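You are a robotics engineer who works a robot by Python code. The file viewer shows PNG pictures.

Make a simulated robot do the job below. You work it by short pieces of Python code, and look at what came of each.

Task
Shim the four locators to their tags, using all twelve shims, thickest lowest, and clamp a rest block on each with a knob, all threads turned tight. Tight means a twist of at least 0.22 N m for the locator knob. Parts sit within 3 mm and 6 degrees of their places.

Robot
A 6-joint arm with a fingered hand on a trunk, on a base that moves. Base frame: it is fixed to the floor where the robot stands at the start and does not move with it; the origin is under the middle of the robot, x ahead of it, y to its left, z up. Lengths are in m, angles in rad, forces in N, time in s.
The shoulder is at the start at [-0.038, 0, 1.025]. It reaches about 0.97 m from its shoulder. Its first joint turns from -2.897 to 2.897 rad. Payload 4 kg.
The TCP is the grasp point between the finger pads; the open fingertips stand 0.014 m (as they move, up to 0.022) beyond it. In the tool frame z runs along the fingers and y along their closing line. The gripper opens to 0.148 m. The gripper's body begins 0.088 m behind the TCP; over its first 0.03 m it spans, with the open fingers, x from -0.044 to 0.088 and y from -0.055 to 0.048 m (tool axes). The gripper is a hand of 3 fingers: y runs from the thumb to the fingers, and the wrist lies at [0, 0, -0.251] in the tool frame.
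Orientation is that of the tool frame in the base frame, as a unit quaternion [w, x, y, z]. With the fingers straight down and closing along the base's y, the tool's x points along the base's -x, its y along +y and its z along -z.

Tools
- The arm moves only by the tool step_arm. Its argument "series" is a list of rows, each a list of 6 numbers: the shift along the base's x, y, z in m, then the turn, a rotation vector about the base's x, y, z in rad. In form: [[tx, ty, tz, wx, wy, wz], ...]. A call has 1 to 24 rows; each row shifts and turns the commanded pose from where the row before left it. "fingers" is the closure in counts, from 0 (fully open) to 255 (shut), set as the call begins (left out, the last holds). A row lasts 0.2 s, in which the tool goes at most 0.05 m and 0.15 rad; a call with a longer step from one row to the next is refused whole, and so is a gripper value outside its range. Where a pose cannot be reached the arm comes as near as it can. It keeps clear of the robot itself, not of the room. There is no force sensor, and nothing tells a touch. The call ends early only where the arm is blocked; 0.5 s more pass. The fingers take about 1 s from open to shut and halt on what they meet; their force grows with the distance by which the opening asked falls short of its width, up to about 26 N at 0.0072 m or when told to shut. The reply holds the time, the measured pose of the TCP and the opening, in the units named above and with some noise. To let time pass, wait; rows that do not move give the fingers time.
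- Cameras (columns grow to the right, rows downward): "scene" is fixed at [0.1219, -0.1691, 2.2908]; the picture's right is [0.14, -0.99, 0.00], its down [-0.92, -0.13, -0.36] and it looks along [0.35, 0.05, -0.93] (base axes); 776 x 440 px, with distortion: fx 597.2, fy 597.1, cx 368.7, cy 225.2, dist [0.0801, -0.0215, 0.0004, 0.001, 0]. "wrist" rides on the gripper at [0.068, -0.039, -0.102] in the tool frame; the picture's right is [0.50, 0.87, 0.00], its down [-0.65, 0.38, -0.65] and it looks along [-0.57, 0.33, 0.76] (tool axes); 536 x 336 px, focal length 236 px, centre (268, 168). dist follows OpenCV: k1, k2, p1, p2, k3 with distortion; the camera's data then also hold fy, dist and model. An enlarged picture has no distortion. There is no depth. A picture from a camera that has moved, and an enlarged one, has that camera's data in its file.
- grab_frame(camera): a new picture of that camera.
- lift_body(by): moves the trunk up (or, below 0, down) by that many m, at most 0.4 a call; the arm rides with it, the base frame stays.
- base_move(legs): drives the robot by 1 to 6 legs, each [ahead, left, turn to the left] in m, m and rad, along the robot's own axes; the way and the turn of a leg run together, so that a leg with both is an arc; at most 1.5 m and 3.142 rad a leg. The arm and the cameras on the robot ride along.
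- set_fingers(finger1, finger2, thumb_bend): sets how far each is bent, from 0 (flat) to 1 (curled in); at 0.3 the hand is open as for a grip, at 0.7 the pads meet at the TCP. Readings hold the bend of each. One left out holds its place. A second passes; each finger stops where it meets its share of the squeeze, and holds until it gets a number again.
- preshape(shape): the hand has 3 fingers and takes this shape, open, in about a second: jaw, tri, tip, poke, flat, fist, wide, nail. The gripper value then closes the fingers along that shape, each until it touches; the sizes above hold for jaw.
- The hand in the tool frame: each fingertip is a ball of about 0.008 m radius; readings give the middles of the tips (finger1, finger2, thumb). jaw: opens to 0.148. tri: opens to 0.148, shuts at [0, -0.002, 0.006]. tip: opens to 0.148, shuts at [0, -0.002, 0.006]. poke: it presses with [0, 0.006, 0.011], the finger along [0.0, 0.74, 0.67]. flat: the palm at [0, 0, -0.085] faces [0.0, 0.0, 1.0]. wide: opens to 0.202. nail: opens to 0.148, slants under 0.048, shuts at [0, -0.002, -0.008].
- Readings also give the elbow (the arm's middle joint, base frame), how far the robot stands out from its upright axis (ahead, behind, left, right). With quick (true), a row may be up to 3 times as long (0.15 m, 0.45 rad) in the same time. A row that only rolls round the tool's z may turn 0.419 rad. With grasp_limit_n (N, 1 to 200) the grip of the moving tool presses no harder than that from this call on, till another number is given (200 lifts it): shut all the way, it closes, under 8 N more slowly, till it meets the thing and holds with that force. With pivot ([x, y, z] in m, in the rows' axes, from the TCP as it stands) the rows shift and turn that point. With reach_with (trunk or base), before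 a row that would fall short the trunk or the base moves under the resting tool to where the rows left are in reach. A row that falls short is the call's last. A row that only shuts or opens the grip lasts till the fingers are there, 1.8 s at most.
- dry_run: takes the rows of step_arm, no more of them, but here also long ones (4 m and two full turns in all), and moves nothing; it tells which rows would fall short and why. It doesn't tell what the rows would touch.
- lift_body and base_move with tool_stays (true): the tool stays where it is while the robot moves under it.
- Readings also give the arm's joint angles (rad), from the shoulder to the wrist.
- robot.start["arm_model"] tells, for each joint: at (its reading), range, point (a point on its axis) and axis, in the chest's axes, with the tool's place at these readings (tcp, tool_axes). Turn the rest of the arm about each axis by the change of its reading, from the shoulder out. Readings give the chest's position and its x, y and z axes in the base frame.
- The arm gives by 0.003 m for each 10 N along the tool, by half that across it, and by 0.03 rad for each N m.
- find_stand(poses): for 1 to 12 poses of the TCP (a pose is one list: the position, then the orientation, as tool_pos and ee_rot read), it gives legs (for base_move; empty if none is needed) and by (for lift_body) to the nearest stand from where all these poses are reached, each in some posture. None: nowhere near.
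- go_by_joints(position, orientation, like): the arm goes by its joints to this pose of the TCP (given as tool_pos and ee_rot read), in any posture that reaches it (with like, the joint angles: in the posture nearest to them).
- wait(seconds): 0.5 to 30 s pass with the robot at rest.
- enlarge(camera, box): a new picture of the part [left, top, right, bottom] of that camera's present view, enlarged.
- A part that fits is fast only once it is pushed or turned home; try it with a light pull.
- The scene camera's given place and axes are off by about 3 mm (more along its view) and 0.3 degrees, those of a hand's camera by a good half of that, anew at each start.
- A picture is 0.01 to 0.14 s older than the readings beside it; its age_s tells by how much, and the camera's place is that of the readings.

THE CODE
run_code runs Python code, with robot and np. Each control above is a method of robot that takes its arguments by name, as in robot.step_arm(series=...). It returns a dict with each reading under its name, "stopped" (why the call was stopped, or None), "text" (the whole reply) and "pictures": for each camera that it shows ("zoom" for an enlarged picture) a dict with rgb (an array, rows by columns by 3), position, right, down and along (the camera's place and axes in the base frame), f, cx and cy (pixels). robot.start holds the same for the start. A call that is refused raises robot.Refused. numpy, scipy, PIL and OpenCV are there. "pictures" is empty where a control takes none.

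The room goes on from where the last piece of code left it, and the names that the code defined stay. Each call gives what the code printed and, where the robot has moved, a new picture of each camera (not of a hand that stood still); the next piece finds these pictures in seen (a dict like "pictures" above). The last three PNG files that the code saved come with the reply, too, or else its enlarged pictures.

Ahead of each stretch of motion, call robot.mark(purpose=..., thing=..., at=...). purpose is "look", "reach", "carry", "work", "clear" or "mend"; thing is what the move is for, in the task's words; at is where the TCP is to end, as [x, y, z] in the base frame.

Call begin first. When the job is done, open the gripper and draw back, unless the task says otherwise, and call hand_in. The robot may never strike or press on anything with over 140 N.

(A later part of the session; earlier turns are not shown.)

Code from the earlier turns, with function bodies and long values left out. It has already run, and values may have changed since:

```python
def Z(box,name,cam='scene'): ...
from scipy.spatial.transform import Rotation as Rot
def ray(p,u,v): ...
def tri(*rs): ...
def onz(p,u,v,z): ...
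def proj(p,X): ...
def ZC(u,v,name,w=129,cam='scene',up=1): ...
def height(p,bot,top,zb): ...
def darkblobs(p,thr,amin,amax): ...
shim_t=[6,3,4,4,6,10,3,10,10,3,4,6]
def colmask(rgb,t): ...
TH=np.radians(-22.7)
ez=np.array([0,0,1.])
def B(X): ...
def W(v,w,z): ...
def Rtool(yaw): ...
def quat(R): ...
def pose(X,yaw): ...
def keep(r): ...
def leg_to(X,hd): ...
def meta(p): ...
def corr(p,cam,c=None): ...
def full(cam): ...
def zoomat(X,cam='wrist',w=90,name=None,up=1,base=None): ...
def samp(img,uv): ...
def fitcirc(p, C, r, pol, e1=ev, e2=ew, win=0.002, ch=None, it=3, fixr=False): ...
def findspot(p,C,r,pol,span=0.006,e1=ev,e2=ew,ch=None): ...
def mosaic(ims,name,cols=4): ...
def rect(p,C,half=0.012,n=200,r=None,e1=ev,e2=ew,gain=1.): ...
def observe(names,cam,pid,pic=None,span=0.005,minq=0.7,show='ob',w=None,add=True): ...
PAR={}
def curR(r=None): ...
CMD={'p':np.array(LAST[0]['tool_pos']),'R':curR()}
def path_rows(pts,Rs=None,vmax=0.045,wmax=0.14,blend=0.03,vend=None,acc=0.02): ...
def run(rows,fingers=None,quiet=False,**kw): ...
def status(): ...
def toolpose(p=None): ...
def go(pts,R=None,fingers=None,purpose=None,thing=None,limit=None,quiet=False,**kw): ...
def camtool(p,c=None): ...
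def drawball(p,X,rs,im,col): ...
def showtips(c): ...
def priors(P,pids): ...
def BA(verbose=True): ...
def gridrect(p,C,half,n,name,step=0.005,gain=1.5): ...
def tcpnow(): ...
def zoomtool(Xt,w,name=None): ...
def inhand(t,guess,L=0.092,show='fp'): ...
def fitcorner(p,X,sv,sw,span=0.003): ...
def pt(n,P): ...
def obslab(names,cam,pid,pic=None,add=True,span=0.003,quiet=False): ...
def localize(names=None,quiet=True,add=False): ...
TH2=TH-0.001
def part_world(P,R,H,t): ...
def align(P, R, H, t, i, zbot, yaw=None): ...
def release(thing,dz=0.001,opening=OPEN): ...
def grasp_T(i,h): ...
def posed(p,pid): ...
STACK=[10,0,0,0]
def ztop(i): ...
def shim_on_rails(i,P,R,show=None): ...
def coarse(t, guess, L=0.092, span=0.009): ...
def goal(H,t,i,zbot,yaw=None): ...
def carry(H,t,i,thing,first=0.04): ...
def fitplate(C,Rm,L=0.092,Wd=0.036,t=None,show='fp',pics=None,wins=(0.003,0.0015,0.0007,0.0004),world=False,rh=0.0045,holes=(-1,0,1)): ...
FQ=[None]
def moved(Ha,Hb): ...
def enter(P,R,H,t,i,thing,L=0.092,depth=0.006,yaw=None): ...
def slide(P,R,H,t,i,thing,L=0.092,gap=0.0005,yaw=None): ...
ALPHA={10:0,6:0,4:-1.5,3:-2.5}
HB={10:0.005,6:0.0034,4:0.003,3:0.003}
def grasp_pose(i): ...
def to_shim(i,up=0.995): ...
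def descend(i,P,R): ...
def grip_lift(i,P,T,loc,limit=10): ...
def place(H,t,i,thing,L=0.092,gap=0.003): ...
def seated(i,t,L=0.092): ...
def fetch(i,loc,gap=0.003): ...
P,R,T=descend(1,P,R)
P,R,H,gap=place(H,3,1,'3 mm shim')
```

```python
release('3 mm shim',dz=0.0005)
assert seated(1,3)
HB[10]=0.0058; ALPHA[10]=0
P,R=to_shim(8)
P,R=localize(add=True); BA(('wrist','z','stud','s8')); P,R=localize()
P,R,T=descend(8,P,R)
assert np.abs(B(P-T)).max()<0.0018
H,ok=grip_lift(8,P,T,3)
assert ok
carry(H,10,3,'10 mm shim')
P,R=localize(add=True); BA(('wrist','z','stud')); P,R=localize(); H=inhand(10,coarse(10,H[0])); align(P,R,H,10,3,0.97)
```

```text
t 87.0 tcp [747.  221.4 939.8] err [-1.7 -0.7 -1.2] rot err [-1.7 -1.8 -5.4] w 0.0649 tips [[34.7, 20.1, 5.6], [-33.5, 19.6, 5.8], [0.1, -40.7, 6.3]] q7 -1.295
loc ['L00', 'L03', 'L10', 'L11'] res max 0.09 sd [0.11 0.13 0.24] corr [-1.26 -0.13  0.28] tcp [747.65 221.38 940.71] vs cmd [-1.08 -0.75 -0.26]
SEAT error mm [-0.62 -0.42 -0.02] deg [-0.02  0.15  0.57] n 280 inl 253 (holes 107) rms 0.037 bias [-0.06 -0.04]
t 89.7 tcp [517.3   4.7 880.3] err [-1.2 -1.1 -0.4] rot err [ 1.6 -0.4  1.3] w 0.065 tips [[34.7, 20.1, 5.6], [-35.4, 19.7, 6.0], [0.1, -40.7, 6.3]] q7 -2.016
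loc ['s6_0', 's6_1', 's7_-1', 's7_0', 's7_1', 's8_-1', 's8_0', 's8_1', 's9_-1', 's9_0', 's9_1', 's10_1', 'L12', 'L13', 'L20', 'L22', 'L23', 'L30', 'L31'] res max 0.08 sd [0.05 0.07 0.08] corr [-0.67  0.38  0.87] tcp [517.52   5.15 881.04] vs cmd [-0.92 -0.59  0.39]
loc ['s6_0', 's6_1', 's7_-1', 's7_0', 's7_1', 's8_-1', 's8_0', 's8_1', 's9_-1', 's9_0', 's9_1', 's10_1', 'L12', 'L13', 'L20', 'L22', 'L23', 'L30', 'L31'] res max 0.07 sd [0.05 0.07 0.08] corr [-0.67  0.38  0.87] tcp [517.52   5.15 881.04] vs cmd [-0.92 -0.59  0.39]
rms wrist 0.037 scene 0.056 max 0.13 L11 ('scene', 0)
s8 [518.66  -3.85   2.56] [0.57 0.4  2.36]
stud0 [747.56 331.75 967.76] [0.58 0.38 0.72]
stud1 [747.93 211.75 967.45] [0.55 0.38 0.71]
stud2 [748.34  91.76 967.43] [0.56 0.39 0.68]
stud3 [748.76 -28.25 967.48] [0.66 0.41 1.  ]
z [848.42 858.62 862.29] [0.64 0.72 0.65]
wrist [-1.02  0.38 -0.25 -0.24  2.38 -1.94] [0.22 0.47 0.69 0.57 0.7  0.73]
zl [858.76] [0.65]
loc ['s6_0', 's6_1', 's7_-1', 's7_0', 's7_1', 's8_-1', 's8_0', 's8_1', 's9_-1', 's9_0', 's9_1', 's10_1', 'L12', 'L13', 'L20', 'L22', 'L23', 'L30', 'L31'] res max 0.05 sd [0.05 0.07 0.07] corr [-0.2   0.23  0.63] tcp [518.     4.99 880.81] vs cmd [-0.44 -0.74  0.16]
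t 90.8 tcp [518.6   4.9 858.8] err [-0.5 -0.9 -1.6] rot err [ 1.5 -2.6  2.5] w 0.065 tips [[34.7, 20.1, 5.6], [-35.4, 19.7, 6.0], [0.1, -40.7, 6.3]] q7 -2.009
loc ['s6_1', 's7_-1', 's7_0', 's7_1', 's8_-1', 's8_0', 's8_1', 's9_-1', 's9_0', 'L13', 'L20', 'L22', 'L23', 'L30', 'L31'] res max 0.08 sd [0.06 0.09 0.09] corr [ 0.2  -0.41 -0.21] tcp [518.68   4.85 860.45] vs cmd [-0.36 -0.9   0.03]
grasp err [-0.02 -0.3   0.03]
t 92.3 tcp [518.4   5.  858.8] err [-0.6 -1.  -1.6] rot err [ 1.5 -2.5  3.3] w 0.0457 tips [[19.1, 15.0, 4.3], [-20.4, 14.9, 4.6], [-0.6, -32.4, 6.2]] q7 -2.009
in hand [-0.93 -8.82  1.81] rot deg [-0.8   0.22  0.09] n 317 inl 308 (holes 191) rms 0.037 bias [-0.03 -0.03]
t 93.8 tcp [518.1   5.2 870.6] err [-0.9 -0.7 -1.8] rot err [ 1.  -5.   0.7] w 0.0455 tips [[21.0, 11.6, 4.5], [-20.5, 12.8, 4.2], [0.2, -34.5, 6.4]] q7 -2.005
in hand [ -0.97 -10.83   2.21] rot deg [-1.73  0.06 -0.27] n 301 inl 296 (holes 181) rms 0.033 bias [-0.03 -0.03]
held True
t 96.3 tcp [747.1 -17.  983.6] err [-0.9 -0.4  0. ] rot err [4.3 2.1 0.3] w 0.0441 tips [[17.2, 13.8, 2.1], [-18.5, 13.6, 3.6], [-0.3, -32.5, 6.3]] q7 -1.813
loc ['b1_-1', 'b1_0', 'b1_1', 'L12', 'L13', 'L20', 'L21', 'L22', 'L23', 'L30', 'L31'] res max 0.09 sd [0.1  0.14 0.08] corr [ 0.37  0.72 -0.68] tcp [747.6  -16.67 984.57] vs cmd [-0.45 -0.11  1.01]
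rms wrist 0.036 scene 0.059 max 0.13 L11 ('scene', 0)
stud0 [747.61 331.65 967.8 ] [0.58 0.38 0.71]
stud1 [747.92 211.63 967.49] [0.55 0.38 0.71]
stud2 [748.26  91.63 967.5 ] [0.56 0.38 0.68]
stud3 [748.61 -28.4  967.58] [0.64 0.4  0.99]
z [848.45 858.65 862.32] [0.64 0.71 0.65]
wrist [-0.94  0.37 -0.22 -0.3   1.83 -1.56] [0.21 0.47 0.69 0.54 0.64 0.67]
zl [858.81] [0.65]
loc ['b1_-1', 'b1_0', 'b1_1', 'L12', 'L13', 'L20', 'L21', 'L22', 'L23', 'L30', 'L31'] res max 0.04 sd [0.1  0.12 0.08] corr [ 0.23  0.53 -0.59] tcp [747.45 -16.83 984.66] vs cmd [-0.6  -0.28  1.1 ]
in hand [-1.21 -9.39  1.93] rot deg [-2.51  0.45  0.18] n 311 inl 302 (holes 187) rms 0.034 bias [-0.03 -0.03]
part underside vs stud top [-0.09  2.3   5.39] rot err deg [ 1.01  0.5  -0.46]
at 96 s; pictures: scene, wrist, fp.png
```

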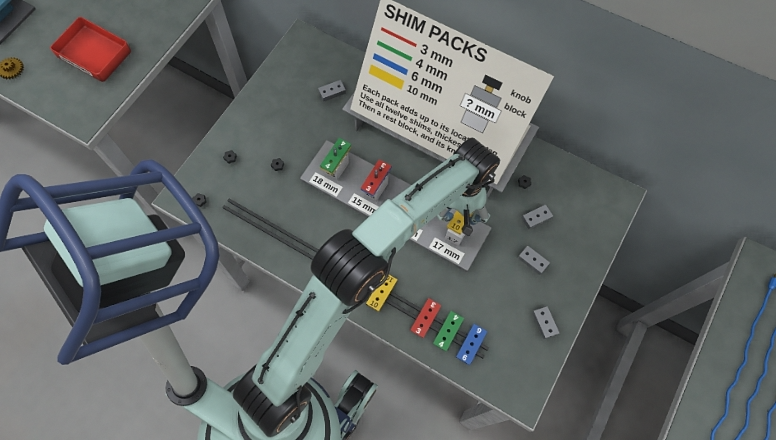

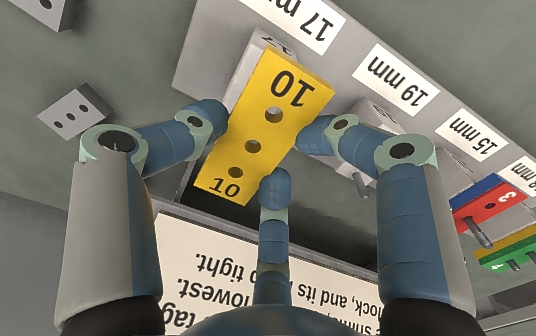

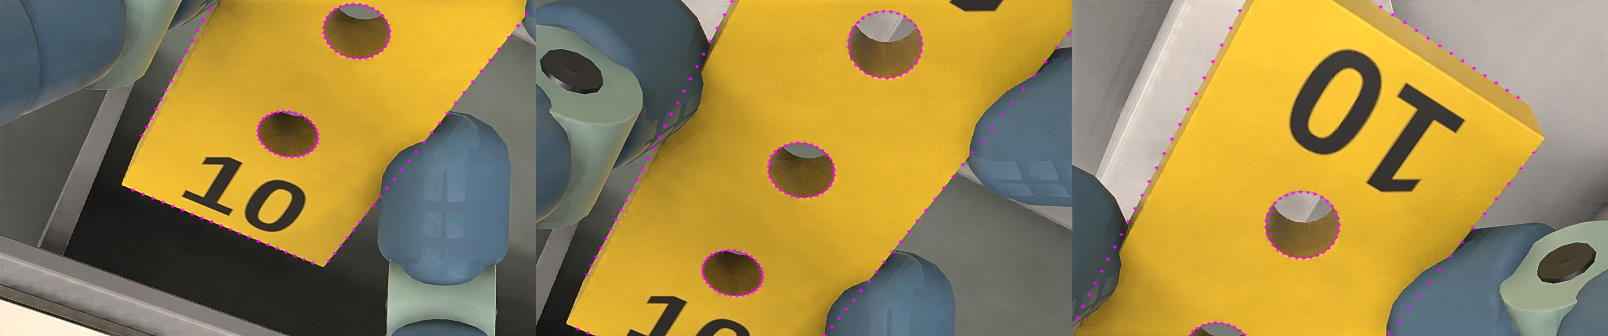

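```python
TH2=TH+0.0028
P,R,H,m=enter(P,R,H,10,3,'10 mm shim')
assert m[0]<1.0 and m[1]<2
P,R,H,gap=slide(P,R,H,10,3,'10 mm shim',gap=0.0025)
assert gap<0.006
release('10 mm shim',dz=0.0005)
assert seated(3,10)
OFFL=W(-0.0005,-0.0003,0.0004)
P,R,H,gap=fetch(7,2,gap=0.0025)
```

```text
part underside vs stud top [-0.09  2.3   5.39] rot err deg [ 1.01  0.5  -0.67]
t 97.5 tcp [748.2 -18.1 970.8] err [ 0.3  0.6 -1.2] rot err [-0.  -0.5 -3.1] w 0.044 tips [[17.2, 13.8, 2.1], [-18.5, 13.6, 3.6], [-0.3, -32.5, 6.3]] q7 -1.808
loc ['b1_-1', 'b1_0', 'b1_1', 'L12', 'L13', 'L20', 'L21', 'L22', 'L23', 'L30', 'L31'] res max 0.04 sd [0.09 0.15 0.08] corr [ 0.38 -1.08 -0.34] tcp [747.56 -18.47 972.22] vs cmd [-0.37  0.19  0.23]
in hand [-1.18 -9.39  1.92] rot deg [-2.5   0.53  0.15] n 314 inl 303 (holes 187) rms 0.036 bias [-0.03 -0.04]
moved in hand 0.03 mm 0.09 deg
part underside vs stud top [ 0.19  0.41 -6.81] rot err deg [-0.28 -0.09 -0.13]
t 99.0 tcp [747.9 -19.3 930.1] err [ 0.1 -0.2 -2.3] rot err [ 0.5 -0.8 -2.2] w 0.044 tips [[17.2, 13.8, 2.1], [-18.5, 13.6, 3.6], [-0.3, -32.5, 6.3]] q7 -1.817
loc ['b1_-1', 'b1_0', 'b1_1', 'L11', 'L12', 'L13', 'L20', 'L21', 'L22', 'L23', 'L30', 'L31'] res max 0.05 sd [0.08 0.1  0.07] corr [-0.06  0.13 -0.24] tcp [747.99 -19.45 932.12] vs cmd [ 0.26 -0.32 -0.25]
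in hand [-1.19 -9.39  1.87] rot deg [-2.33  0.62  0.13] n 256 inl 226 (holes 126) rms 0.036 bias [-0.08 -0.05]
moved in hand 0.05 mm 0.19 deg gap to seat 2.05 xy [ 0.65 -0.52]
t 100.3 tcp [747.9 -19.3 930.3] err [ 0.1 -0.2 -1.6] rot err [-0.1 -1.3 -2. ] w 0.0645 tips [[34.8, 20.9, 5.9], [-34.8, 19.9, 5.4], [-0.7, -40.8, 6.4]] q7 -1.817
loc ['b1_-1', 'b1_0', 'b1_1', 'L11', 'L13', 'L20', 'L23', 'L30', 'L31'] res max 0.04 sd [0.08 0.1  0.07] corr [-0.    0.13 -0.23] tcp [747.96 -19.44 932.34] vs cmd [ 0.23 -0.31  0.47]
SEAT error mm [ 0.54 -0.67 -0.2 ] deg [-0.1  -0.11  0.66] n 284 inl 275 (holes 142) rms 0.035 bias [-0.05 -0.04]
t 103.0 tcp [518.8  66.7 878.5] err [ 0.3 -0.9 -1.9] rot err [-2.5 -1.4 -2.9] w 0.0644 tips [[34.8, 20.5, 6.1], [-34.8, 19.9, 5.4], [-0.7, -40.8, 6.4]] q7 -1.791
loc ['s6_0', 's6_1', 's7_-1', 's7_0', 's7_1', 's9_1', 'L10', 'L20', 'L21', 'L22', 'L23', 'L32', 'L33'] res max 0.08 sd [0.06 0.08 0.1 ] corr [-0.28 -0.7   0.21] tcp [517.98  65.51 879.53] vs cmd [-0.49 -2.02 -0.92]
t 104.2 tcp [517.   66.  858.8] err [-1.7 -2.5 -1.6] rot err [-0.8 -5.1 -5.3] w 0.0644 tips [[34.8, 20.5, 6.1], [-34.8, 19.9, 5.4], [-0.7, -40.3, 6.0]] q7 -1.789
loc ['s6_-1', 's6_0', 's6_1', 's7_-1', 's7_0', 's7_1', 'L10', 'L20', 'L21', 'L23'] res max 0.08 sd [0.08 0.08 0.11] corr [-0.15 -1.29  0.17] tcp [517.56  67.59 859.56] vs cmd [-1.09 -0.92 -0.88]
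grasp err [-0.71  0.45 -0.88]
t 105.9 tcp [517.5  67.2 859.6] err [-1.5 -1.1 -1.7] rot err [-0.7 -4.7 -6.2] w 0.0437 tips [[17.9, 13.5, 3.9], [-20.5, 15.2, 3.9], [0.6, -32.6, 6.4]] q7 -1.787
in hand [-0.37 -8.75  1.55] rot deg [-0.87  0.15 -0.4 ] n 308 inl 300 (holes 184) rms 0.035 bias [-0.03 -0.03]
t 107.3 tcp [518.   68.3 871.9] err [-1.  -0.  -1.4] rot err [-1.2 -4.5 -4.8] w 0.0424 tips [[15.2, 14.1, 4.5], [-16.7, 13.6, 2.5], [-0.1, -33.0, 5.8]] q7 -1.784
in hand [-0.56 -9.78  1.57] rot deg [-2.45 -0.54  0.27] n 307 inl 297 (holes 181) rms 0.034 bias [-0.03 -0.04]
held True
t 109.8 tcp [746.5 101.1 981.8] err [-1.6 -0.7 -0.5] rot err [-1.3  0.5  0.4] w 0.0424 tips [[15.2, 14.1, 4.5], [-16.7, 13.6, 2.5], [-0.1, -33.0, 5.8]] q7 -1.578
loc ['L02', 'L03', 'L10', 'L11', 'L12', 'L13', 'L20', 'L21'] res max 0.07 sd [0.12 0.11 0.18] corr [ 0.17  0.13 -0.04] tcp [747.71 101.27 982.66] vs cmd [-0.43 -0.5   0.4 ]
in hand [-0.72 -9.81  1.62] rot deg [-2.65 -0.62  0.34] n 306 inl 302 (holes 182) rms 0.033 bias [-0.03 -0.03]
moved on the way 0.17 mm 0.23 deg
part underside vs stud top [ 0.25 -0.2   3.96] rot err deg [ 0.13 -0.05 -0.03]
t 111.1 tcp [746.4 100.8 972.6] err [-1.5 -1.2  0.3] rot err [-0.  -0.9  0. ] w 0.0431 tips [[15.2, 14.1, 4.5], [-16.7, 13.6, 2.5], [-0.1, -33.0, 5.8]] q7 -1.574
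loc ['L02', 'L03', 'L10', 'L11', 'L12', 'L13', 'L20', 'L21'] res max 0.06 sd [0.11 0.11 0.18] corr [0.37 0.99 0.91] tcp [747.42 102.03 972.71] vs cmd [-0.48  0.04  0.43]
in hand [-0.79 -9.91  1.52] rot deg [-2.98 -0.03  0.23] n 304 inl 300 (holes 184) rms 0.036 bias [-0.03 -0.03]
moved in hand 0.17 mm 0.69 deg
part underside vs stud top [-0.07  0.51 -5.87] rot err deg [0.4  0.52 0.07]
t 112.7 tcp [747.4 101.1 929.4] err [-0.5 -0.5 -0.3] rot err [0.8 3.9 1.2] w 0.0432 tips [[15.2, 14.1, 4.5], [-16.7, 13.6, 2.5], [-0.1, -33.0, 5.8]] q7 -1.564
loc ['L01', 'L02', 'L03', 'L10', 'L11', 'L12', 'L13', 'L20', 'L21'] res max 0.06 sd [0.09 0.1  0.16] corr [ 0.02 -0.18 -0.85] tcp [747.88 101.12 930.31] vs cmd [ 0.   -0.45  0.64]
in hand [ -0.67 -10.04   1.44] rot deg [-2.93 -0.53  0.11] n 250 inl 220 (holes 118) rms 0.040 bias [-0.07 -0.05]
moved in hand 0.20 mm 0.52 deg gap to seat 2.78 xy [ 0.41 -0.61]
at 113 s; pictures: scene, wrist, fp.png
```

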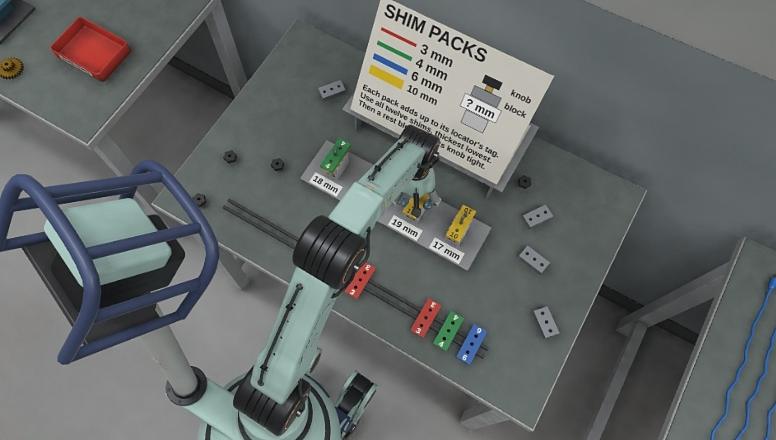

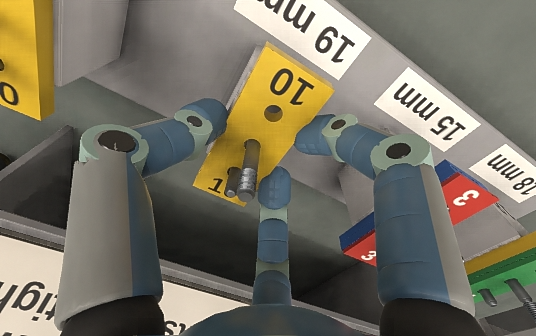

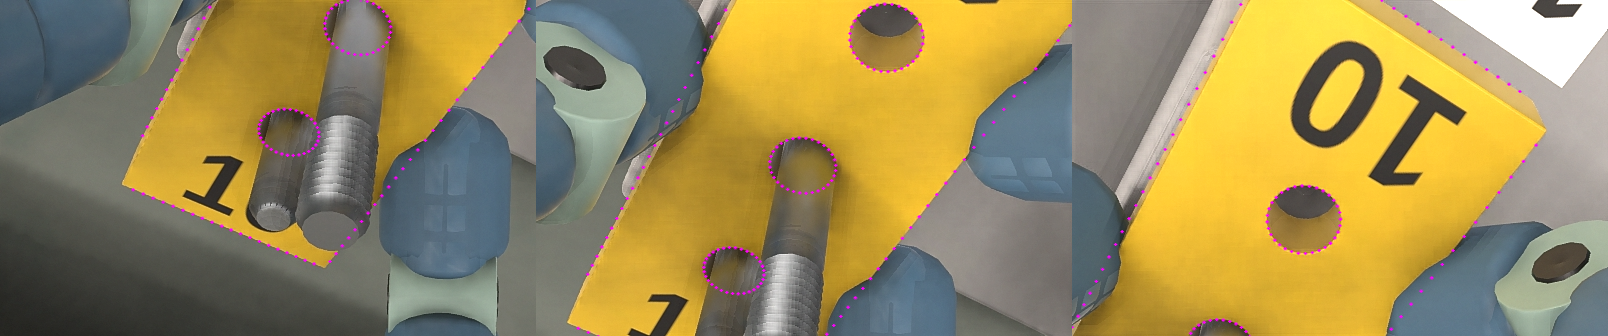

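```python
release('10 mm shim',dz=0.0007)
assert seated(2,10)
OFFS=W(-0.0006,-0.0007,-0.0002)
P,R,H,gap=fetch(11,2)
```

```text
t 114.0 tcp [746.1 100.4 928.9] err [-1.7 -1.1 -0.1] rot err [0.1 4.6 0.7] w 0.0659 tips [[35.0, 21.1, 6.0], [-34.7, 21.0, 4.9], [0.1, -40.9, 5.7]] q7 -1.564
loc ['L01', 'L03', 'L13', 'L20', 'L21'] res max 0.08 sd [0.1  0.1  0.18] corr [ 1.1  -0.1  -0.13] tcp [747.83 101.1  929.47] vs cmd [-0.05 -0.47  0.5 ]
SEAT error mm [ 0.56 -0.67 -0.38] deg [ 0.01 -0.02  0.72] n 265 inl 250 (holes 126) rms 0.040 bias [-0.04 -0.03]
t 117.0 tcp [ 518.5 -181.3  876.7] err [-0.9 -1.2 -1.1] rot err [-0.8 -5.   0.6] w 0.0655 tips [[34.6, 20.4, 6.2], [-34.7, 21.0, 4.9], [0.1, -40.9, 5.7]] q7 -2.459
loc ['s9_1', 's10_-1', 's10_0', 's10_1', 's11_-1', 's11_0', 's11_1', 'b3_0', 'b3_1', 'L30'] res max 0.22 sd [0.08 0.1  0.11] corr [-0.37 -0.04 -0.55] tcp [ 518.6  -181.36  877.35] vs cmd [-0.85 -1.22 -0.47]
t 117.9 tcp [ 518.5 -181.3  858.3] err [-1.1 -1.5  0.5] rot err [-2.7 -1.4  0.9] w 0.0655 tips [[34.6, 20.4, 6.2], [-34.7, 21.0, 4.9], [0.1, -40.9, 5.7]] q7 -2.447
loc ['s9_1', 's10_-1', 's10_0', 's10_1', 's11_-1', 's11_0', 's11_1', 'b3_1'] res max 0.13 sd [0.08 0.11 0.1 ] corr [ 0.54 -0.45 -1.04] tcp [ 519.63 -181.2   859.2 ] vs cmd [ 0.03 -1.38  1.38]
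grasp err [ 0.78 -0.37  1.58]
t 118.9 tcp [ 518.6 -180.7  857.3] err [-0.6 -1.   1.1] rot err [-4.4 -0.5  1. ] w 0.0465 tips [[28.5, 16.2, 6.2], [-25.2, 15.9, 6.5], [0.3, -33.8, 6.9]] q7 -2.447
in hand [ 0.66 -8.55  2.91] rot deg [-0.93 -0.14  0.46] n 275 inl 257 (holes 172) rms 0.037 bias [-0.03 -0.09]
t 120.4 tcp [ 518.5 -180.9  868.4] err [-0.7 -1.3  0.2] rot err [-3.7 -2.   1.5] w 0.0431 tips [[21.2, 14.0, 3.5], [-21.1, 14.3, 4.5], [-0.4, -32.4, 7.1]] q7 -2.445
in hand [ 0.77 -9.78  2.46] rot deg [-2.87 -0.11  0.33] n 249 inl 226 (holes 162) rms 0.039 bias [-0.03 -0.1 ]
held True
t 123.5 tcp [749.  101.9 979.4] err [-0.5  0.1  0.3] rot err [ 3.4  0.2 -1.3] w 0.0429 tips [[16.8, 14.0, 2.7], [-16.8, 13.7, 3.5], [0.0, -32.3, 6.2]] q7 -1.571
loc ['L02', 'L03', 'L10', 'L11', 'L12', 'L13', 'L20', 'L21'] res max 0.05 sd [0.11 0.11 0.18] corr [ 0.29  0.41 -0.56] tcp [749.32 102.78 979.58] vs cmd [-0.13  0.95  0.51]
in hand [ 0.8  -8.88  2.21] rot deg [-3.2  -1.35 -0.62] n 245 inl 201 (holes 142) rms 0.048 bias [-0.07 -0.04]
moved on the way 0.93 mm 1.59 deg
part underside vs stud top [0.44 2.23 4.29] rot err deg [ 0.52 -1.21  0.9 ]
t 124.8 tcp [749.6 100.2 973.3] err [0.3 0.6 4.6] rot err [-0.8 -6.7 -0.6] w 0.0432 tips [[17.1, 12.8, 2.3], [-16.7, 13.8, 4.8], [-0.1, -32.4, 5.5]] q7 -1.552
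loc ['L02', 'L03', 'L10', 'L11', 'L12', 'L13', 'L20', 'L21'] res max 0.06 sd [0.11 0.11 0.18] corr [-0.35  0.63 -0.14] tcp [748.83  99.71 973.39] vs cmd [-0.48  0.05  4.71]
in hand [ 0.47 -9.84  0.91] rot deg [-4.04 -0.81 -0.23] n 274 inl 239 (holes 156) rms 0.044 bias [-0.05 -0.03]
moved in hand 1.64 mm 1.07 deg
Traceback (most recent call last):
  File "code53", line 5, in <module>
    P,R,H,gap=fetch(11,2)
              ~~~~~^^^^^^
  File "code48", line 19, in fetch
    return place(H,shim_t[i],loc,f'{shim_t[i]} mm shim',gap=gap)
  File "code45", line 8, in place
    assert m[0]<1.0 and m[1]<2
           ^^^^^^^^^^^^^^^^^^^
AssertionError
at 125 s; pictures: scene, wrist, fp.png
```

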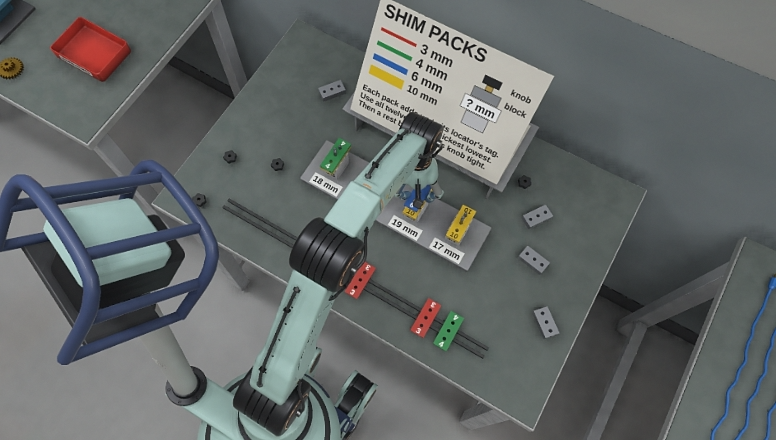

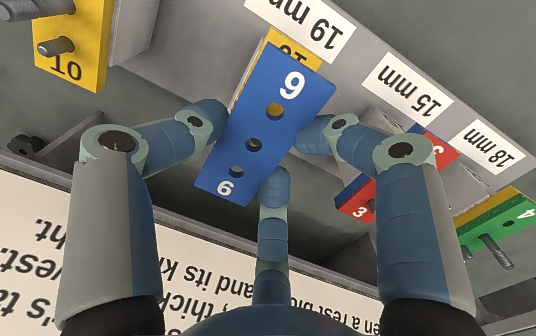

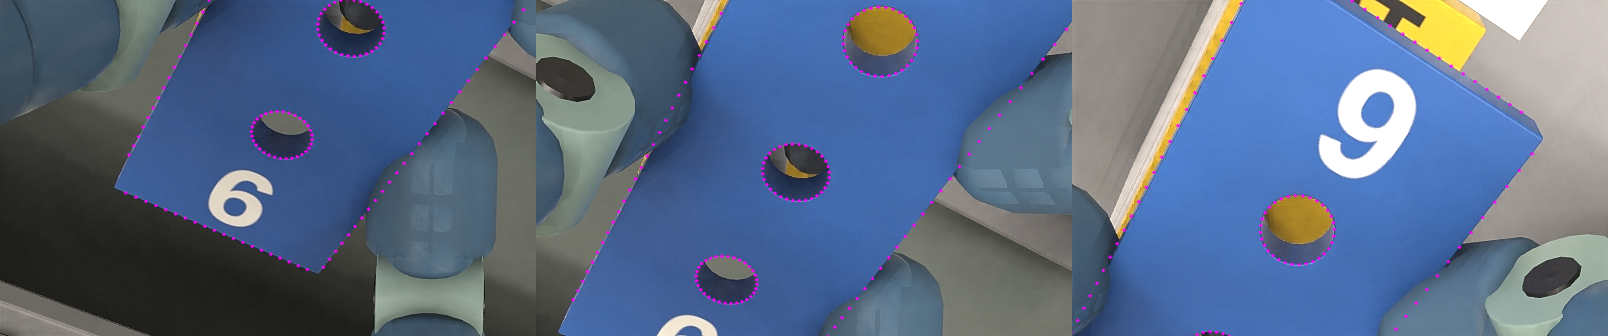

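```python
P,R=localize();H=inhand(6,coarse(6,[0.0005,-0.0098,0.001]),show=None);Pt,Rt=align(P,R,H,6,2,0.97)
bot,_=part_world(P,R,H,6); e=W(*PAR['stud2'])-bot; e[2]=0
robot.mark(purpose='mend',thing='6 mm shim',at=[float(a) for a in P+e+ez*0.003])
run([[0,0,0.005,0,0,0],[e[0]*0.8,e[1]*0.8,0.003,0,0,0]])
P,R=localize();H=inhand(6,coarse(6,H[0]));Pt,Rt=align(P,R,H,6,2,0.97)
```

```text
loc ['L02', 'L03', 'L10', 'L11', 'L12', 'L13', 'L20', 'L21'] res max 0.06 sd [0.11 0.11 0.18] corr [-0.34  0.63 -0.14] tcp [748.83  99.71 973.39] vs cmd [-0.48  0.05  4.71]
in hand [ 0.46 -9.84  0.91] rot deg [-4.01 -0.79 -0.24] n 275 inl 236 (holes 153) rms 0.043 bias [-0.05 -0.02]
part underside vs stud top [ 0.01 -1.73 -0.43] rot err deg [ 0.58  0.16 -0.33]
t 125.6 tcp [748.7  99.3 976.1] err [-0.6 -1.7 -0.6] rot err [ 1.3 -2.  -0.4] w 0.0427 tips [[17.4, 13.1, 3.8], [-17.1, 13.1, 3.6], [-0.1, -32.4, 5.5]] q7 -1.552
loc ['stud3', 'L02', 'L03', 'L10', 'L11', 'L12', 'L13', 'L20', 'L21'] res max 0.08 sd [0.09 0.13 0.11] corr [ 0.67 -0.95 -0.29] tcp [748.38 100.17 977.3 ] vs cmd [-0.93 -0.87  0.62]
in hand [  0.97 -10.02   2.17] rot deg [-3.52 -2.03 -0.49] n 266 inl 227 (holes 148) rms 0.045 bias [-0.06 -0.03]
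part underside vs stud top [-0.88 -1.56  2.23] rot err deg [ 0.19 -0.81 -0.06]
at 126 s; pictures: scene, wrist, fp.png
```

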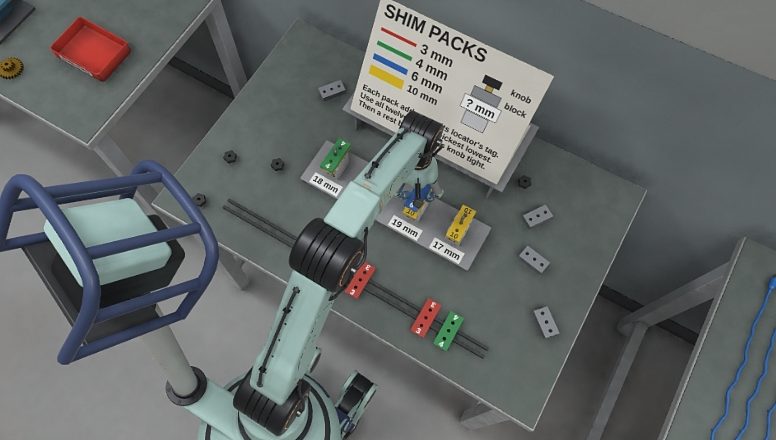

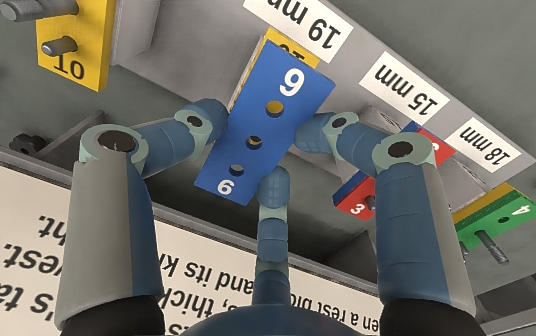

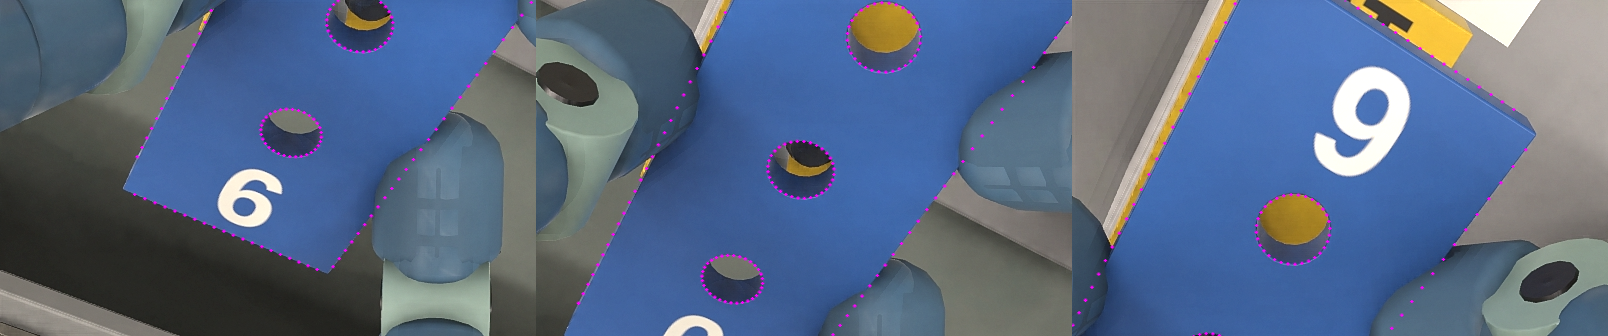

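```python
def centre(P,R,H,t,i,thing,L=0.092,tol=0.0009,yaw=None):
    for k in range(3):
        bot,Rn=part_world(P,R,H,t); zt=PAR[f'stud{i}'][2]; e=np.linalg.norm((bot-W(*PAR[f'stud{i}']))[:2])
        if e<tol: break
        Pt,Rt=align(P,R,H,t,i,min(bot[2],zt+0.002),yaw); d=Pt-CMD['p']; rv=(Rt*CMD['R'].inv()).as_rotvec()
        d[:2]*=0.9
        run([[*map(float,d),*map(float,rv)]])
        P,R=localize();H=inhand(t,H,L)
    return P,R,H
def place(H,t,i,thing,L=0.092,gap=0.003):
    carry(H,t,i,thing)
    P,R=localize();H0=H;H=inhand(t,coarse(t,H[0]),L); m=moved(H0,H); print('moved on the way %.2f mm %.2f deg'%m)
    assert FQ[0][0]>150 and m[0]<3 and m[1]<5
    P,R,H=centre(P,R,H,t,i,thing,L)
    P,R,H,m=enter(P,R,H,t,i,thing,L)
    assert m[0]<1.0 and m[1]<2 and (P-CMD['p'])[2]<0.002
    return slide(P,R,H,t,i,thing,L,gap=gap)
P,R,H=centre(P,R,H,6,2,'6 mm shim')
P,R,H,m=enter(P,R,H,6,2,'6 mm shim')
assert m[0]<1.0 and m[1]<2 and (P-CMD['p'])[2]<0.002
P,R,H,gap=slide(P,R,H,6,2,'6 mm shim',gap=0.003)
```

```text
part underside vs stud top [-0.88 -1.56  2.23] rot err deg [ 0.19 -0.81 -0.06]
t 126.3 tcp [750.8 101.6 975.4] err [ 0.6 -0.9 -1. ] rot err [ 3.2  0.8 -2.7] w 0.0427 tips [[17.4, 13.1, 3.8], [-17.1, 13.1, 3.6], [-0.1, -32.4, 5.5]] q7 -1.55
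loc ['L03', 'L10', 'L12', 'L13', 'L20', 'L21'] res max 0.07 sd [0.11 0.12 0.21] corr [ 0.13 -0.13 -0.18] tcp [750.3  101.84 976.96] vs cmd [ 0.11 -0.62  0.57]
in hand [  0.96 -10.04   2.19] rot deg [-3.52 -2.01 -0.46] n 266 inl 227 (holes 145) rms 0.046 bias [-0.07 -0.02]
part underside vs stud top [0.91 0.09 1.91] rot err deg [ 0.13  0.18 -0.14]
t 126.6 tcp [749.4  99.5 974.8] err [ 0.1 -2.9 -1.6] rot err [-1.7 -0.4 -4.8] w 0.0427 tips [[17.4, 13.1, 3.8], [-17.1, 13.1, 3.6], [-0.1, -32.4, 5.5]] q7 -1.545
loc ['L03', 'L10', 'L12', 'L13', 'L20', 'L21'] res max 0.05 sd [0.11 0.12 0.22] corr [-0.6  -0.51  0.9 ] tcp [749.12 101.32 976.6 ] vs cmd [-0.2  -1.09  0.22]
in hand [  0.94 -10.03   2.22] rot deg [-3.53 -2.02 -0.46] n 263 inl 228 (holes 146) rms 0.045 bias [-0.07 -0.01]
part underside vs stud top [-0.21 -0.49  1.58] rot err deg [-0.27 -0.08 -0.13]
t 127.8 tcp [748.6 102.  968.1] err [-0.9 -0.9 -0.7] rot err [-1.2  1.5 -0.7] w 0.0427 tips [[17.4, 13.1, 3.8], [-17.1, 13.1, 3.6], [-0.1, -32.4, 5.5]] q7 -1.552
loc ['stud2', 'L03', 'L10', 'L11', 'L12', 'L13', 'L20', 'L21'] res max 0.19 sd [0.11 0.09 0.15] corr [ 0.03 -0.12  0.75] tcp [748.89 102.4  968.11] vs cmd [-0.63 -0.46 -0.73]
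in hand [  0.95 -10.05   2.2 ] rot deg [-3.53 -2.04 -0.43] n 268 inl 241 (holes 154) rms 0.043 bias [-0.06 -0.02]
moved in hand 0.03 mm 0.04 deg
part underside vs stud top [-0.42  0.61 -6.94] rot err deg [0.03 0.09 0.19]
t 129.1 tcp [749.  101.3 938.1] err [-0.9 -1.   0.2] rot err [-0.9 -1.   3.9] w 0.043 tips [[18.2, 12.5, 3.4], [-17.1, 13.1, 3.6], [-0.1, -32.4, 5.5]] q7 -1.55
loc ['L01', 'L02', 'L03', 'L10', 'L11', 'L12', 'L13', 'L20', 'L21'] res max 0.08 sd [0.11 0.1  0.16] corr [ 0.27 -0.46 -0.61] tcp [750.08 101.57 939.9 ] vs cmd [ 0.12 -0.69  2.03]
in hand [  1.08 -10.26   2.1 ] rot deg [-3.71 -2.85 -0.67] n 219 inl 191 (holes 101) rms 0.054 bias [-0.17 -0.02]
moved in hand 0.26 mm 0.86 deg gap to seat 5.87 xy [ 0.78 -0.41]
at 129 s; pictures: scene, wrist, fp.png
```

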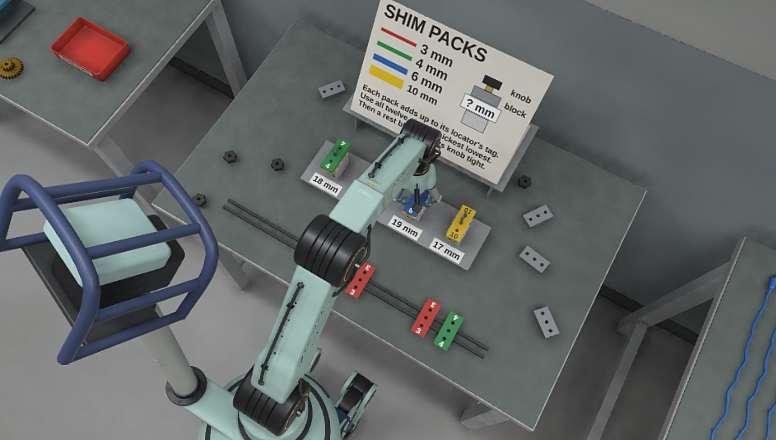

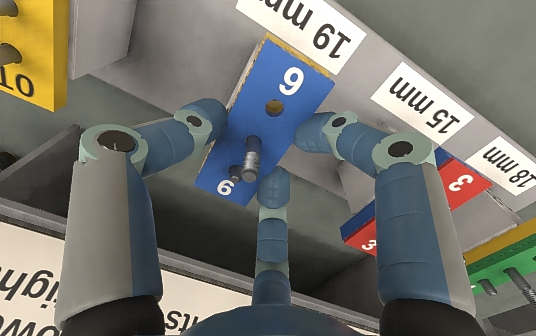

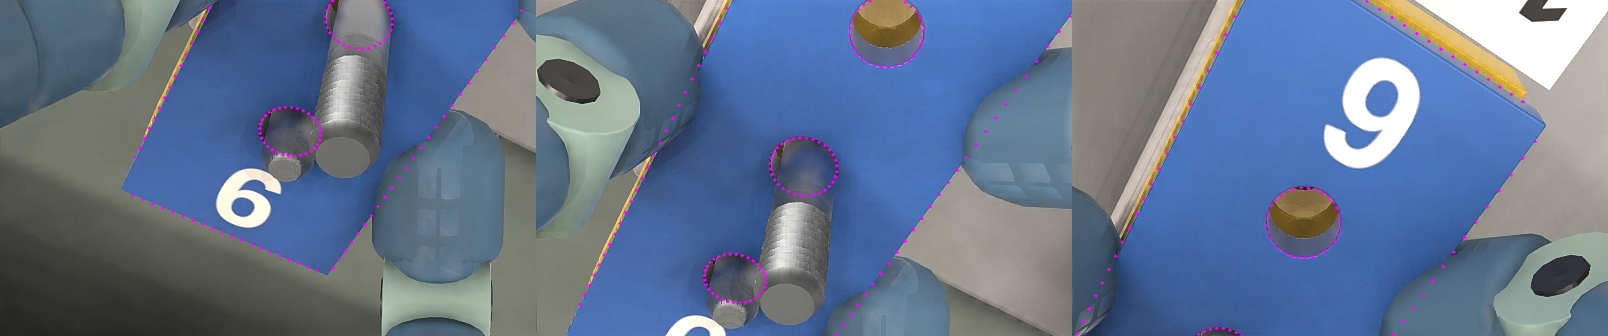

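```python
release('6 mm shim',dz=0.0)
assert seated(2,6)
OFFS=W(-0.0003,-0.0009,0.0004); OFFL=W(-0.0003,0.0002,0.0004)
P,R,H,gap=fetch(10,3)
```

```text
t 130.4 tcp [750.4 101.  936.7] err [ 0.4 -1.3 -1.2] rot err [-0.   2.6  3.6] w 0.0664 tips [[33.9, 20.3, 6.6], [-35.1, 19.9, 5.0], [-0.1, -41.3, 6.0]] q7 -1.548
loc ['L01', 'L03', 'L10', 'L13', 'L20', 'L21'] res max 0.10 sd [0.11 0.1  0.18] corr [ 0.78 -0.37 -0.34] tcp [749.64 101.27 937.96] vs cmd [-0.32 -0.99  0.09]
SEAT error mm [ 0.99 -0.5  -0.62] deg [ 0.    0.03 -0.06] n 249 inl 225 (holes 115) rms 0.052 bias [-0.14 -0.06]
t 133.2 tcp [ 518.5 -119.3  874.8] err [-0.5 -1.4 -1.5] rot err [-2.3 -0.7 -1.8] w 0.066 tips [[33.9, 20.3, 6.6], [-35.1, 19.9, 5.0], [0.2, -40.0, 6.5]] q7 -2.316
loc ['s6_-1', 's6_0', 's9_-1', 's9_0', 's9_1', 's10_-1', 's10_0', 's10_1', 'L22', 'L23', 'L30', 'L32', 'L33'] res max 0.07 sd [0.07 0.07 0.14] corr [ 0.01 -0.29 -0.1 ] tcp [ 517.72 -118.74  876.2 ] vs cmd [-1.29 -0.86 -0.13]
t 134.3 tcp [ 518.4 -120.8  855.6] err [-1.2 -2.9 -0.7] rot err [ 0.8 -2.3 -2. ] w 0.066 tips [[33.9, 20.3, 6.6], [-35.1, 19.9, 5.0], [0.2, -40.0, 6.5]] q7 -2.321
loc ['s6_0', 's9_-1', 's9_0', 's9_1', 's10_-1', 's10_0', 's10_1', 'b2_-1', 'L32', 'L33'] res max 0.20 sd [0.07 0.08 0.1 ] corr [-0.48 -0.75 -0.07] tcp [ 518.75 -119.23  856.41] vs cmd [-0.86 -1.33  0.08]
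grasp err [ 0.04 -0.45 -0.32]
t 136.0 tcp [ 518.5 -120.6  856. ] err [-1.1 -2.9 -0.3] rot err [ 1.  -2.8 -2.1] w 0.0458 tips [[19.1, 14.8, 4.6], [-20.6, 14.8, 4.1], [-0.4, -32.0, 6.4]] q7 -2.321
in hand [ 0.22 -8.52  3.96] rot deg [-1.94 -0.13 -0.58] n 310 inl 285 (holes 169) rms 0.038 bias [-0.04 -0.05]
t 137.4 tcp [ 518.5 -118.8  868.2] err [-1.1 -1.1 -0.1] rot err [ 0.1 -4.1 -3.8] w 0.0447 tips [[20.1, 14.6, 3.6], [-21.1, 14.1, 4.5], [0.2, -33.4, 6.0]] q7 -2.314
in hand [ 0.   -9.35  4.3 ] rot deg [-2.01  0.8   0.08] n 312 inl 288 (holes 167) rms 0.043 bias [-0.04 -0.05]
held True
t 140.1 tcp [748.4 -20.8 979.6] err [-0.4 -1.7  0.5] rot err [ 4.5  2.  -4.1] w 0.0437 tips [[18.0, 13.1, 3.9], [-17.8, 13.7, 3.0], [-0.5, -32.0, 6.2]] q7 -1.824
loc ['b1_-1', 'b1_0', 'b1_1', 'L12', 'L13', 'L20', 'L21', 'L22', 'L23', 'L30', 'L31'] res max 0.06 sd [0.09 0.13 0.08] corr [-0.27 -0.75  0.01] tcp [748.5  -21.05 979.88] vs cmd [-0.31 -1.95  0.73]
in hand [-0.28 -9.13  4.2 ] rot deg [-2.78  0.42  0.06] n 309 inl 253 (holes 143) rms 0.041 bias [-0.06 -0.03]
moved on the way 0.37 mm 0.86 deg
part underside vs stud top [ 0.24 -1.84  4.38] rot err deg [ 1.01 -0.27 -0.2 ]
t 140.9 tcp [747.8 -17.7 975.6] err [-0.8 -0.3 -1. ] rot err [ 0.4 -4.4  0.9] w 0.0437 tips [[18.0, 13.1, 3.9], [-18.1, 12.6, 3.8], [-0.1, -32.6, 6.1]] q7 -1.813
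loc ['b1_-1', 'b1_0', 'b1_1', 'L12', 'L13', 'L20', 'L21', 'L22', 'L23', 'L30', 'L31'] res max 0.07 sd [0.09 0.15 0.08] corr [-0.74 -1.14  0.44] tcp [748.71 -18.5  976.67] vs cmd [ 0.11 -1.18  0.06]
in hand [-0.35 -9.32  4.26] rot deg [-2.61  0.57  0.49] n 315 inl 259 (holes 146) rms 0.044 bias [-0.07 -0.03]
part underside vs stud top [0.61 0.34 1.33] rot err deg [-0.36 -0.22 -0.13]
t 142.1 tcp [746.5 -19.1 967.5] err [-1.5 -1.4 -1.8] rot err [ 4.1 -3.3 -0.8] w 0.0435 tips [[17.2, 13.8, 3.9], [-17.5, 13.8, 3.1], [-0.2, -32.3, 6.0]] q7 -1.819
loc ['b1_-1', 'b1_0', 'b1_1', 'L12', 'L13', 'L20', 'L21', 'L22', 'L23', 'L30', 'L31'] res max 0.04 sd [0.09 0.12 0.08] corr [-0.29 -0.08  0.58] tcp [747.43 -18.93 969.32] vs cmd [-0.58 -1.22 -0.02]
in hand [-0.36 -9.    4.17] rot deg [-2.79  0.04  0.4 ] n 310 inl 253 (holes 147) rms 0.045 bias [-0.08 -0.03]
moved in hand 0.34 mm 0.57 deg
part underside vs stud top [-0.67  0.32 -6.05] rot err deg [ 0.36 -0.48 -0.02]
t 143.5 tcp [747.6 -18.5 939.5] err [-1.2 -0.6  0.1] rot err [ 5.6 -4.4 -1.3] w 0.0436 tips [[17.7, 14.1, 2.7], [-17.5, 13.8, 3.1], [1.1, -33.0, 5.2]] q7 -1.81
loc ['b1_-1', 'b1_0', 'b1_1', 'L12', 'L13', 'L20', 'L21', 'L22', 'L23', 'L30', 'L31'] res max 0.05 sd [0.08 0.12 0.07] corr [-0.35 -0.02 -0.56] tcp [748.27 -18.37 940.12] vs cmd [-0.47 -0.38  0.77]
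in hand [-0.39 -9.24  3.81] rot deg [-2.94  0.33  0.47] n 259 inl 238 (holes 125) rms 0.047 bias [-0.16 -0.05]
moved in hand 0.44 mm 0.34 deg gap to seat 4.15 xy [0.13 0.64]
at 144 s; pictures: scene, wrist, fp.png
```

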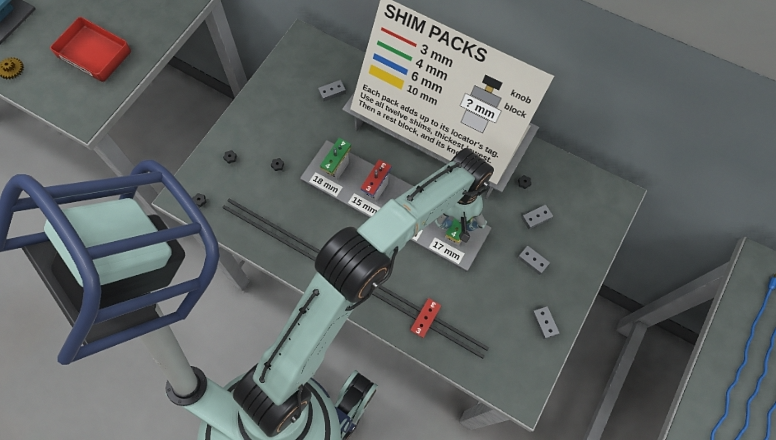

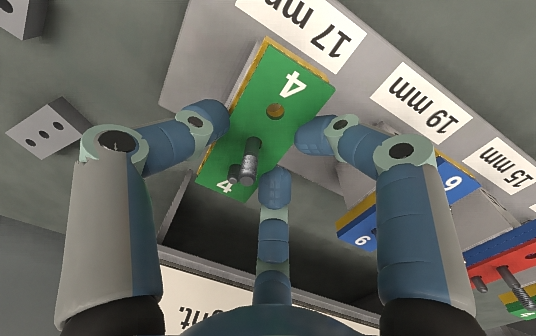

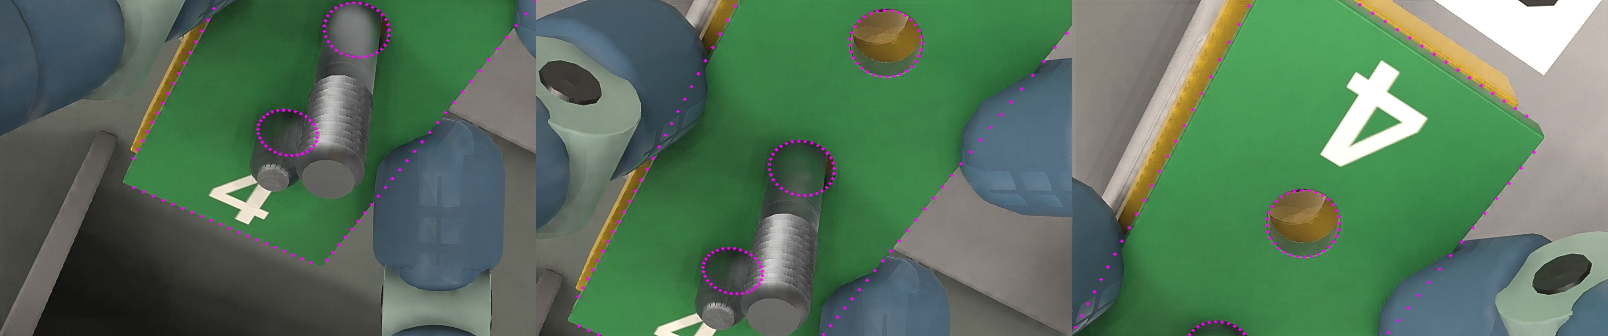

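```python
release('4 mm shim',dz=0.001)
assert seated(3,4)
OFFS=W(-0.0007,-0.0009,0.0002); OFFL=W(-0.0003,-0.0008,0.0004)
P,R,H,gap=fetch(9,3)
```

```text
t 144.4 tcp [747.3 -17.1 939.3] err [-1.4  0.9  0.9] rot err [ 4.3 -4.1 -0.8] w 0.0647 tips [[29.8, 19.9, 5.3], [-30.4, 18.8, 5.2], [0.2, -43.4, 5.0]] q7 -1.808
loc ['b1_0', 'b1_1', 'L11', 'L13', 'L20', 'L23', 'L30', 'L31'] res max 0.04 sd [0.08 0.1  0.08] corr [0.95 0.   0.38] tcp [747.95 -17.54 939.5 ] vs cmd [-0.79  0.45  1.15]
SEAT error mm [-0.36  0.74 -0.19] deg [-0.25  0.03 -0.14] n 305 inl 272 (holes 114) rms 0.043 bias [-0.1  -0.01]
t 146.9 tcp [518.2 -56.7 874.6] err [-1.  -0.9 -1. ] rot err [-1.3 -0.  -1.3] w 0.0647 tips [[34.7, 19.7, 5.8], [-34.8, 20.7, 5.6], [0.5, -39.4, 5.6]] q7 -2.121
loc ['s9_-1', 's9_0', 's9_1', 'L20', 'L30', 'L31', 'L32', 'L33'] res max 0.08 sd [0.09 0.09 0.13] corr [-1.14 -0.54 -0.53] tcp [518.02 -55.81 875.68] vs cmd [-1.22 -0.04  0.07]
t 147.9 tcp [517.6 -56.3 855.4] err [-1.9 -0.  -0.2] rot err [ 2.7 -1.7 -1. ] w 0.0648 tips [[34.7, 19.7, 5.8], [-35.4, 19.8, 5.8], [0.5, -39.4, 5.6]] q7 -2.126
loc ['s6_-1', 's9_-1', 's9_0', 's9_1', 'L13', 'L30', 'L31', 'L33'] res max 0.10 sd [0.08 0.09 0.11] corr [-0.8  -0.3  -0.07] tcp [518.88 -56.68 856.66] vs cmd [-0.67 -0.4   1.05]
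grasp err [ 0.34 -0.01  0.85]
t 149.4 tcp [519.  -56.7 853.9] err [-0.4 -0.4 -0.9] rot err [ 1.6 -2.6 -3.2] w 0.0463 tips [[20.4, 14.4, 3.6], [-21.5, 16.3, 3.4], [0.1, -31.3, 6.6]] q7 -2.124
in hand [ 0.58 -7.75  4.56] rot deg [-2.63  0.03 -1.17] n 320 inl 282 (holes 165) rms 0.041 bias [-0.03 -0.04]
t 150.8 tcp [517.8 -55.2 866.4] err [-1.6  1.  -0.4] rot err [ 2.1 -0.3 -1.8] w 0.0449 tips [[21.0, 13.7, 4.1], [-22.1, 14.1, 3.7], [-0.5, -31.8, 6.1]] q7 -2.121
in hand [ 0.53 -8.86  5.05] rot deg [-2.85 -0.13 -0.49] n 314 inl 277 (holes 155) rms 0.040 bias [-0.03 -0.04]
held True
t 153.5 tcp [748.7 -18.4 978.4] err [-0.8  0.1 -0.4] rot err [ 1.3 -3.  -1.4] w 0.0448 tips [[21.0, 13.7, 4.1], [-22.3, 12.6, 5.4], [-0.3, -33.2, 5.9]] q7 -1.798
loc ['b1_-1', 'b1_0', 'b1_1', 'L12', 'L13', 'L20', 'L21', 'L22', 'L23', 'L30', 'L31'] res max 0.04 sd [0.1  0.12 0.08] corr [1.13 0.54 0.1 ] tcp [748.76 -19.11 978.99] vs cmd [-0.75 -0.62  0.21]
in hand [ 0.21 -9.37  5.3 ] rot deg [-2.83 -0.03 -0.19] n 316 inl 257 (holes 143) rms 0.040 bias [-0.07 -0.01]
moved on the way 0.65 mm 0.32 deg
part underside vs stud top [-0.13 -0.33  3.57] rot err deg [ 0.07 -0.08 -0.38]
t 154.5 tcp [749.1 -18.4 969.5] err [-0.4 -0.3  0.3] rot err [ 3.9 -4.1  0.2] w 0.0448 tips [[21.0, 13.7, 4.1], [-23.7, 13.7, 5.1], [-0.3, -33.2, 5.9]] q7 -1.805
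loc ['b1_-1', 'b1_0', 'b1_1', 'stud3', 'L12', 'L13', 'L20', 'L21', 'L22', 'L23', 'L30', 'L31'] res max 0.06 sd [0.09 0.11 0.07] corr [-0.48 -0.69 -0.02] tcp [749.65 -18.86 970.1 ] vs cmd [ 0.07 -0.7   0.89]
in hand [ 0.25 -9.33  5.29] rot deg [-2.78 -0.04 -0.26] n 318 inl 277 (holes 155) rms 0.046 bias [-0.07 -0.01]
moved in hand 0.06 mm 0.09 deg
part underside vs stud top [ 0.82 -0.03 -5.32] rot err deg [ 0.04 -0.09  0.2 ]
t 155.9 tcp [747.5 -18.2 945.9] err [-1.3 -0.1  3.4] rot err [ 1.6 -2.4 -2.8] w 0.0456 tips [[21.1, 13.2, 3.3], [-21.8, 12.8, 4.6], [-0.3, -33.2, 5.9]] q7 -1.794
loc ['b1_-1', 'b1_0', 'b1_1', 'b2_1', 'L12', 'L13', 'L20', 'L22', 'L23', 'L30', 'L31'] res max 0.10 sd [0.1  0.13 0.08] corr [0.3  0.81 0.67] tcp [748.74 -18.74 946.57] vs cmd [-0.06 -0.62  4.03]
in hand [ 0.32 -9.83  5.02] rot deg [-3.15 -0.1  -0.26] n 265 inl 220 (holes 112) rms 0.049 bias [-0.11 -0.01]
moved in hand 0.58 mm 0.37 deg gap to seat 6.46 xy [-0.24 -0.41]
at 156 s; pictures: scene, wrist, fp.png
```

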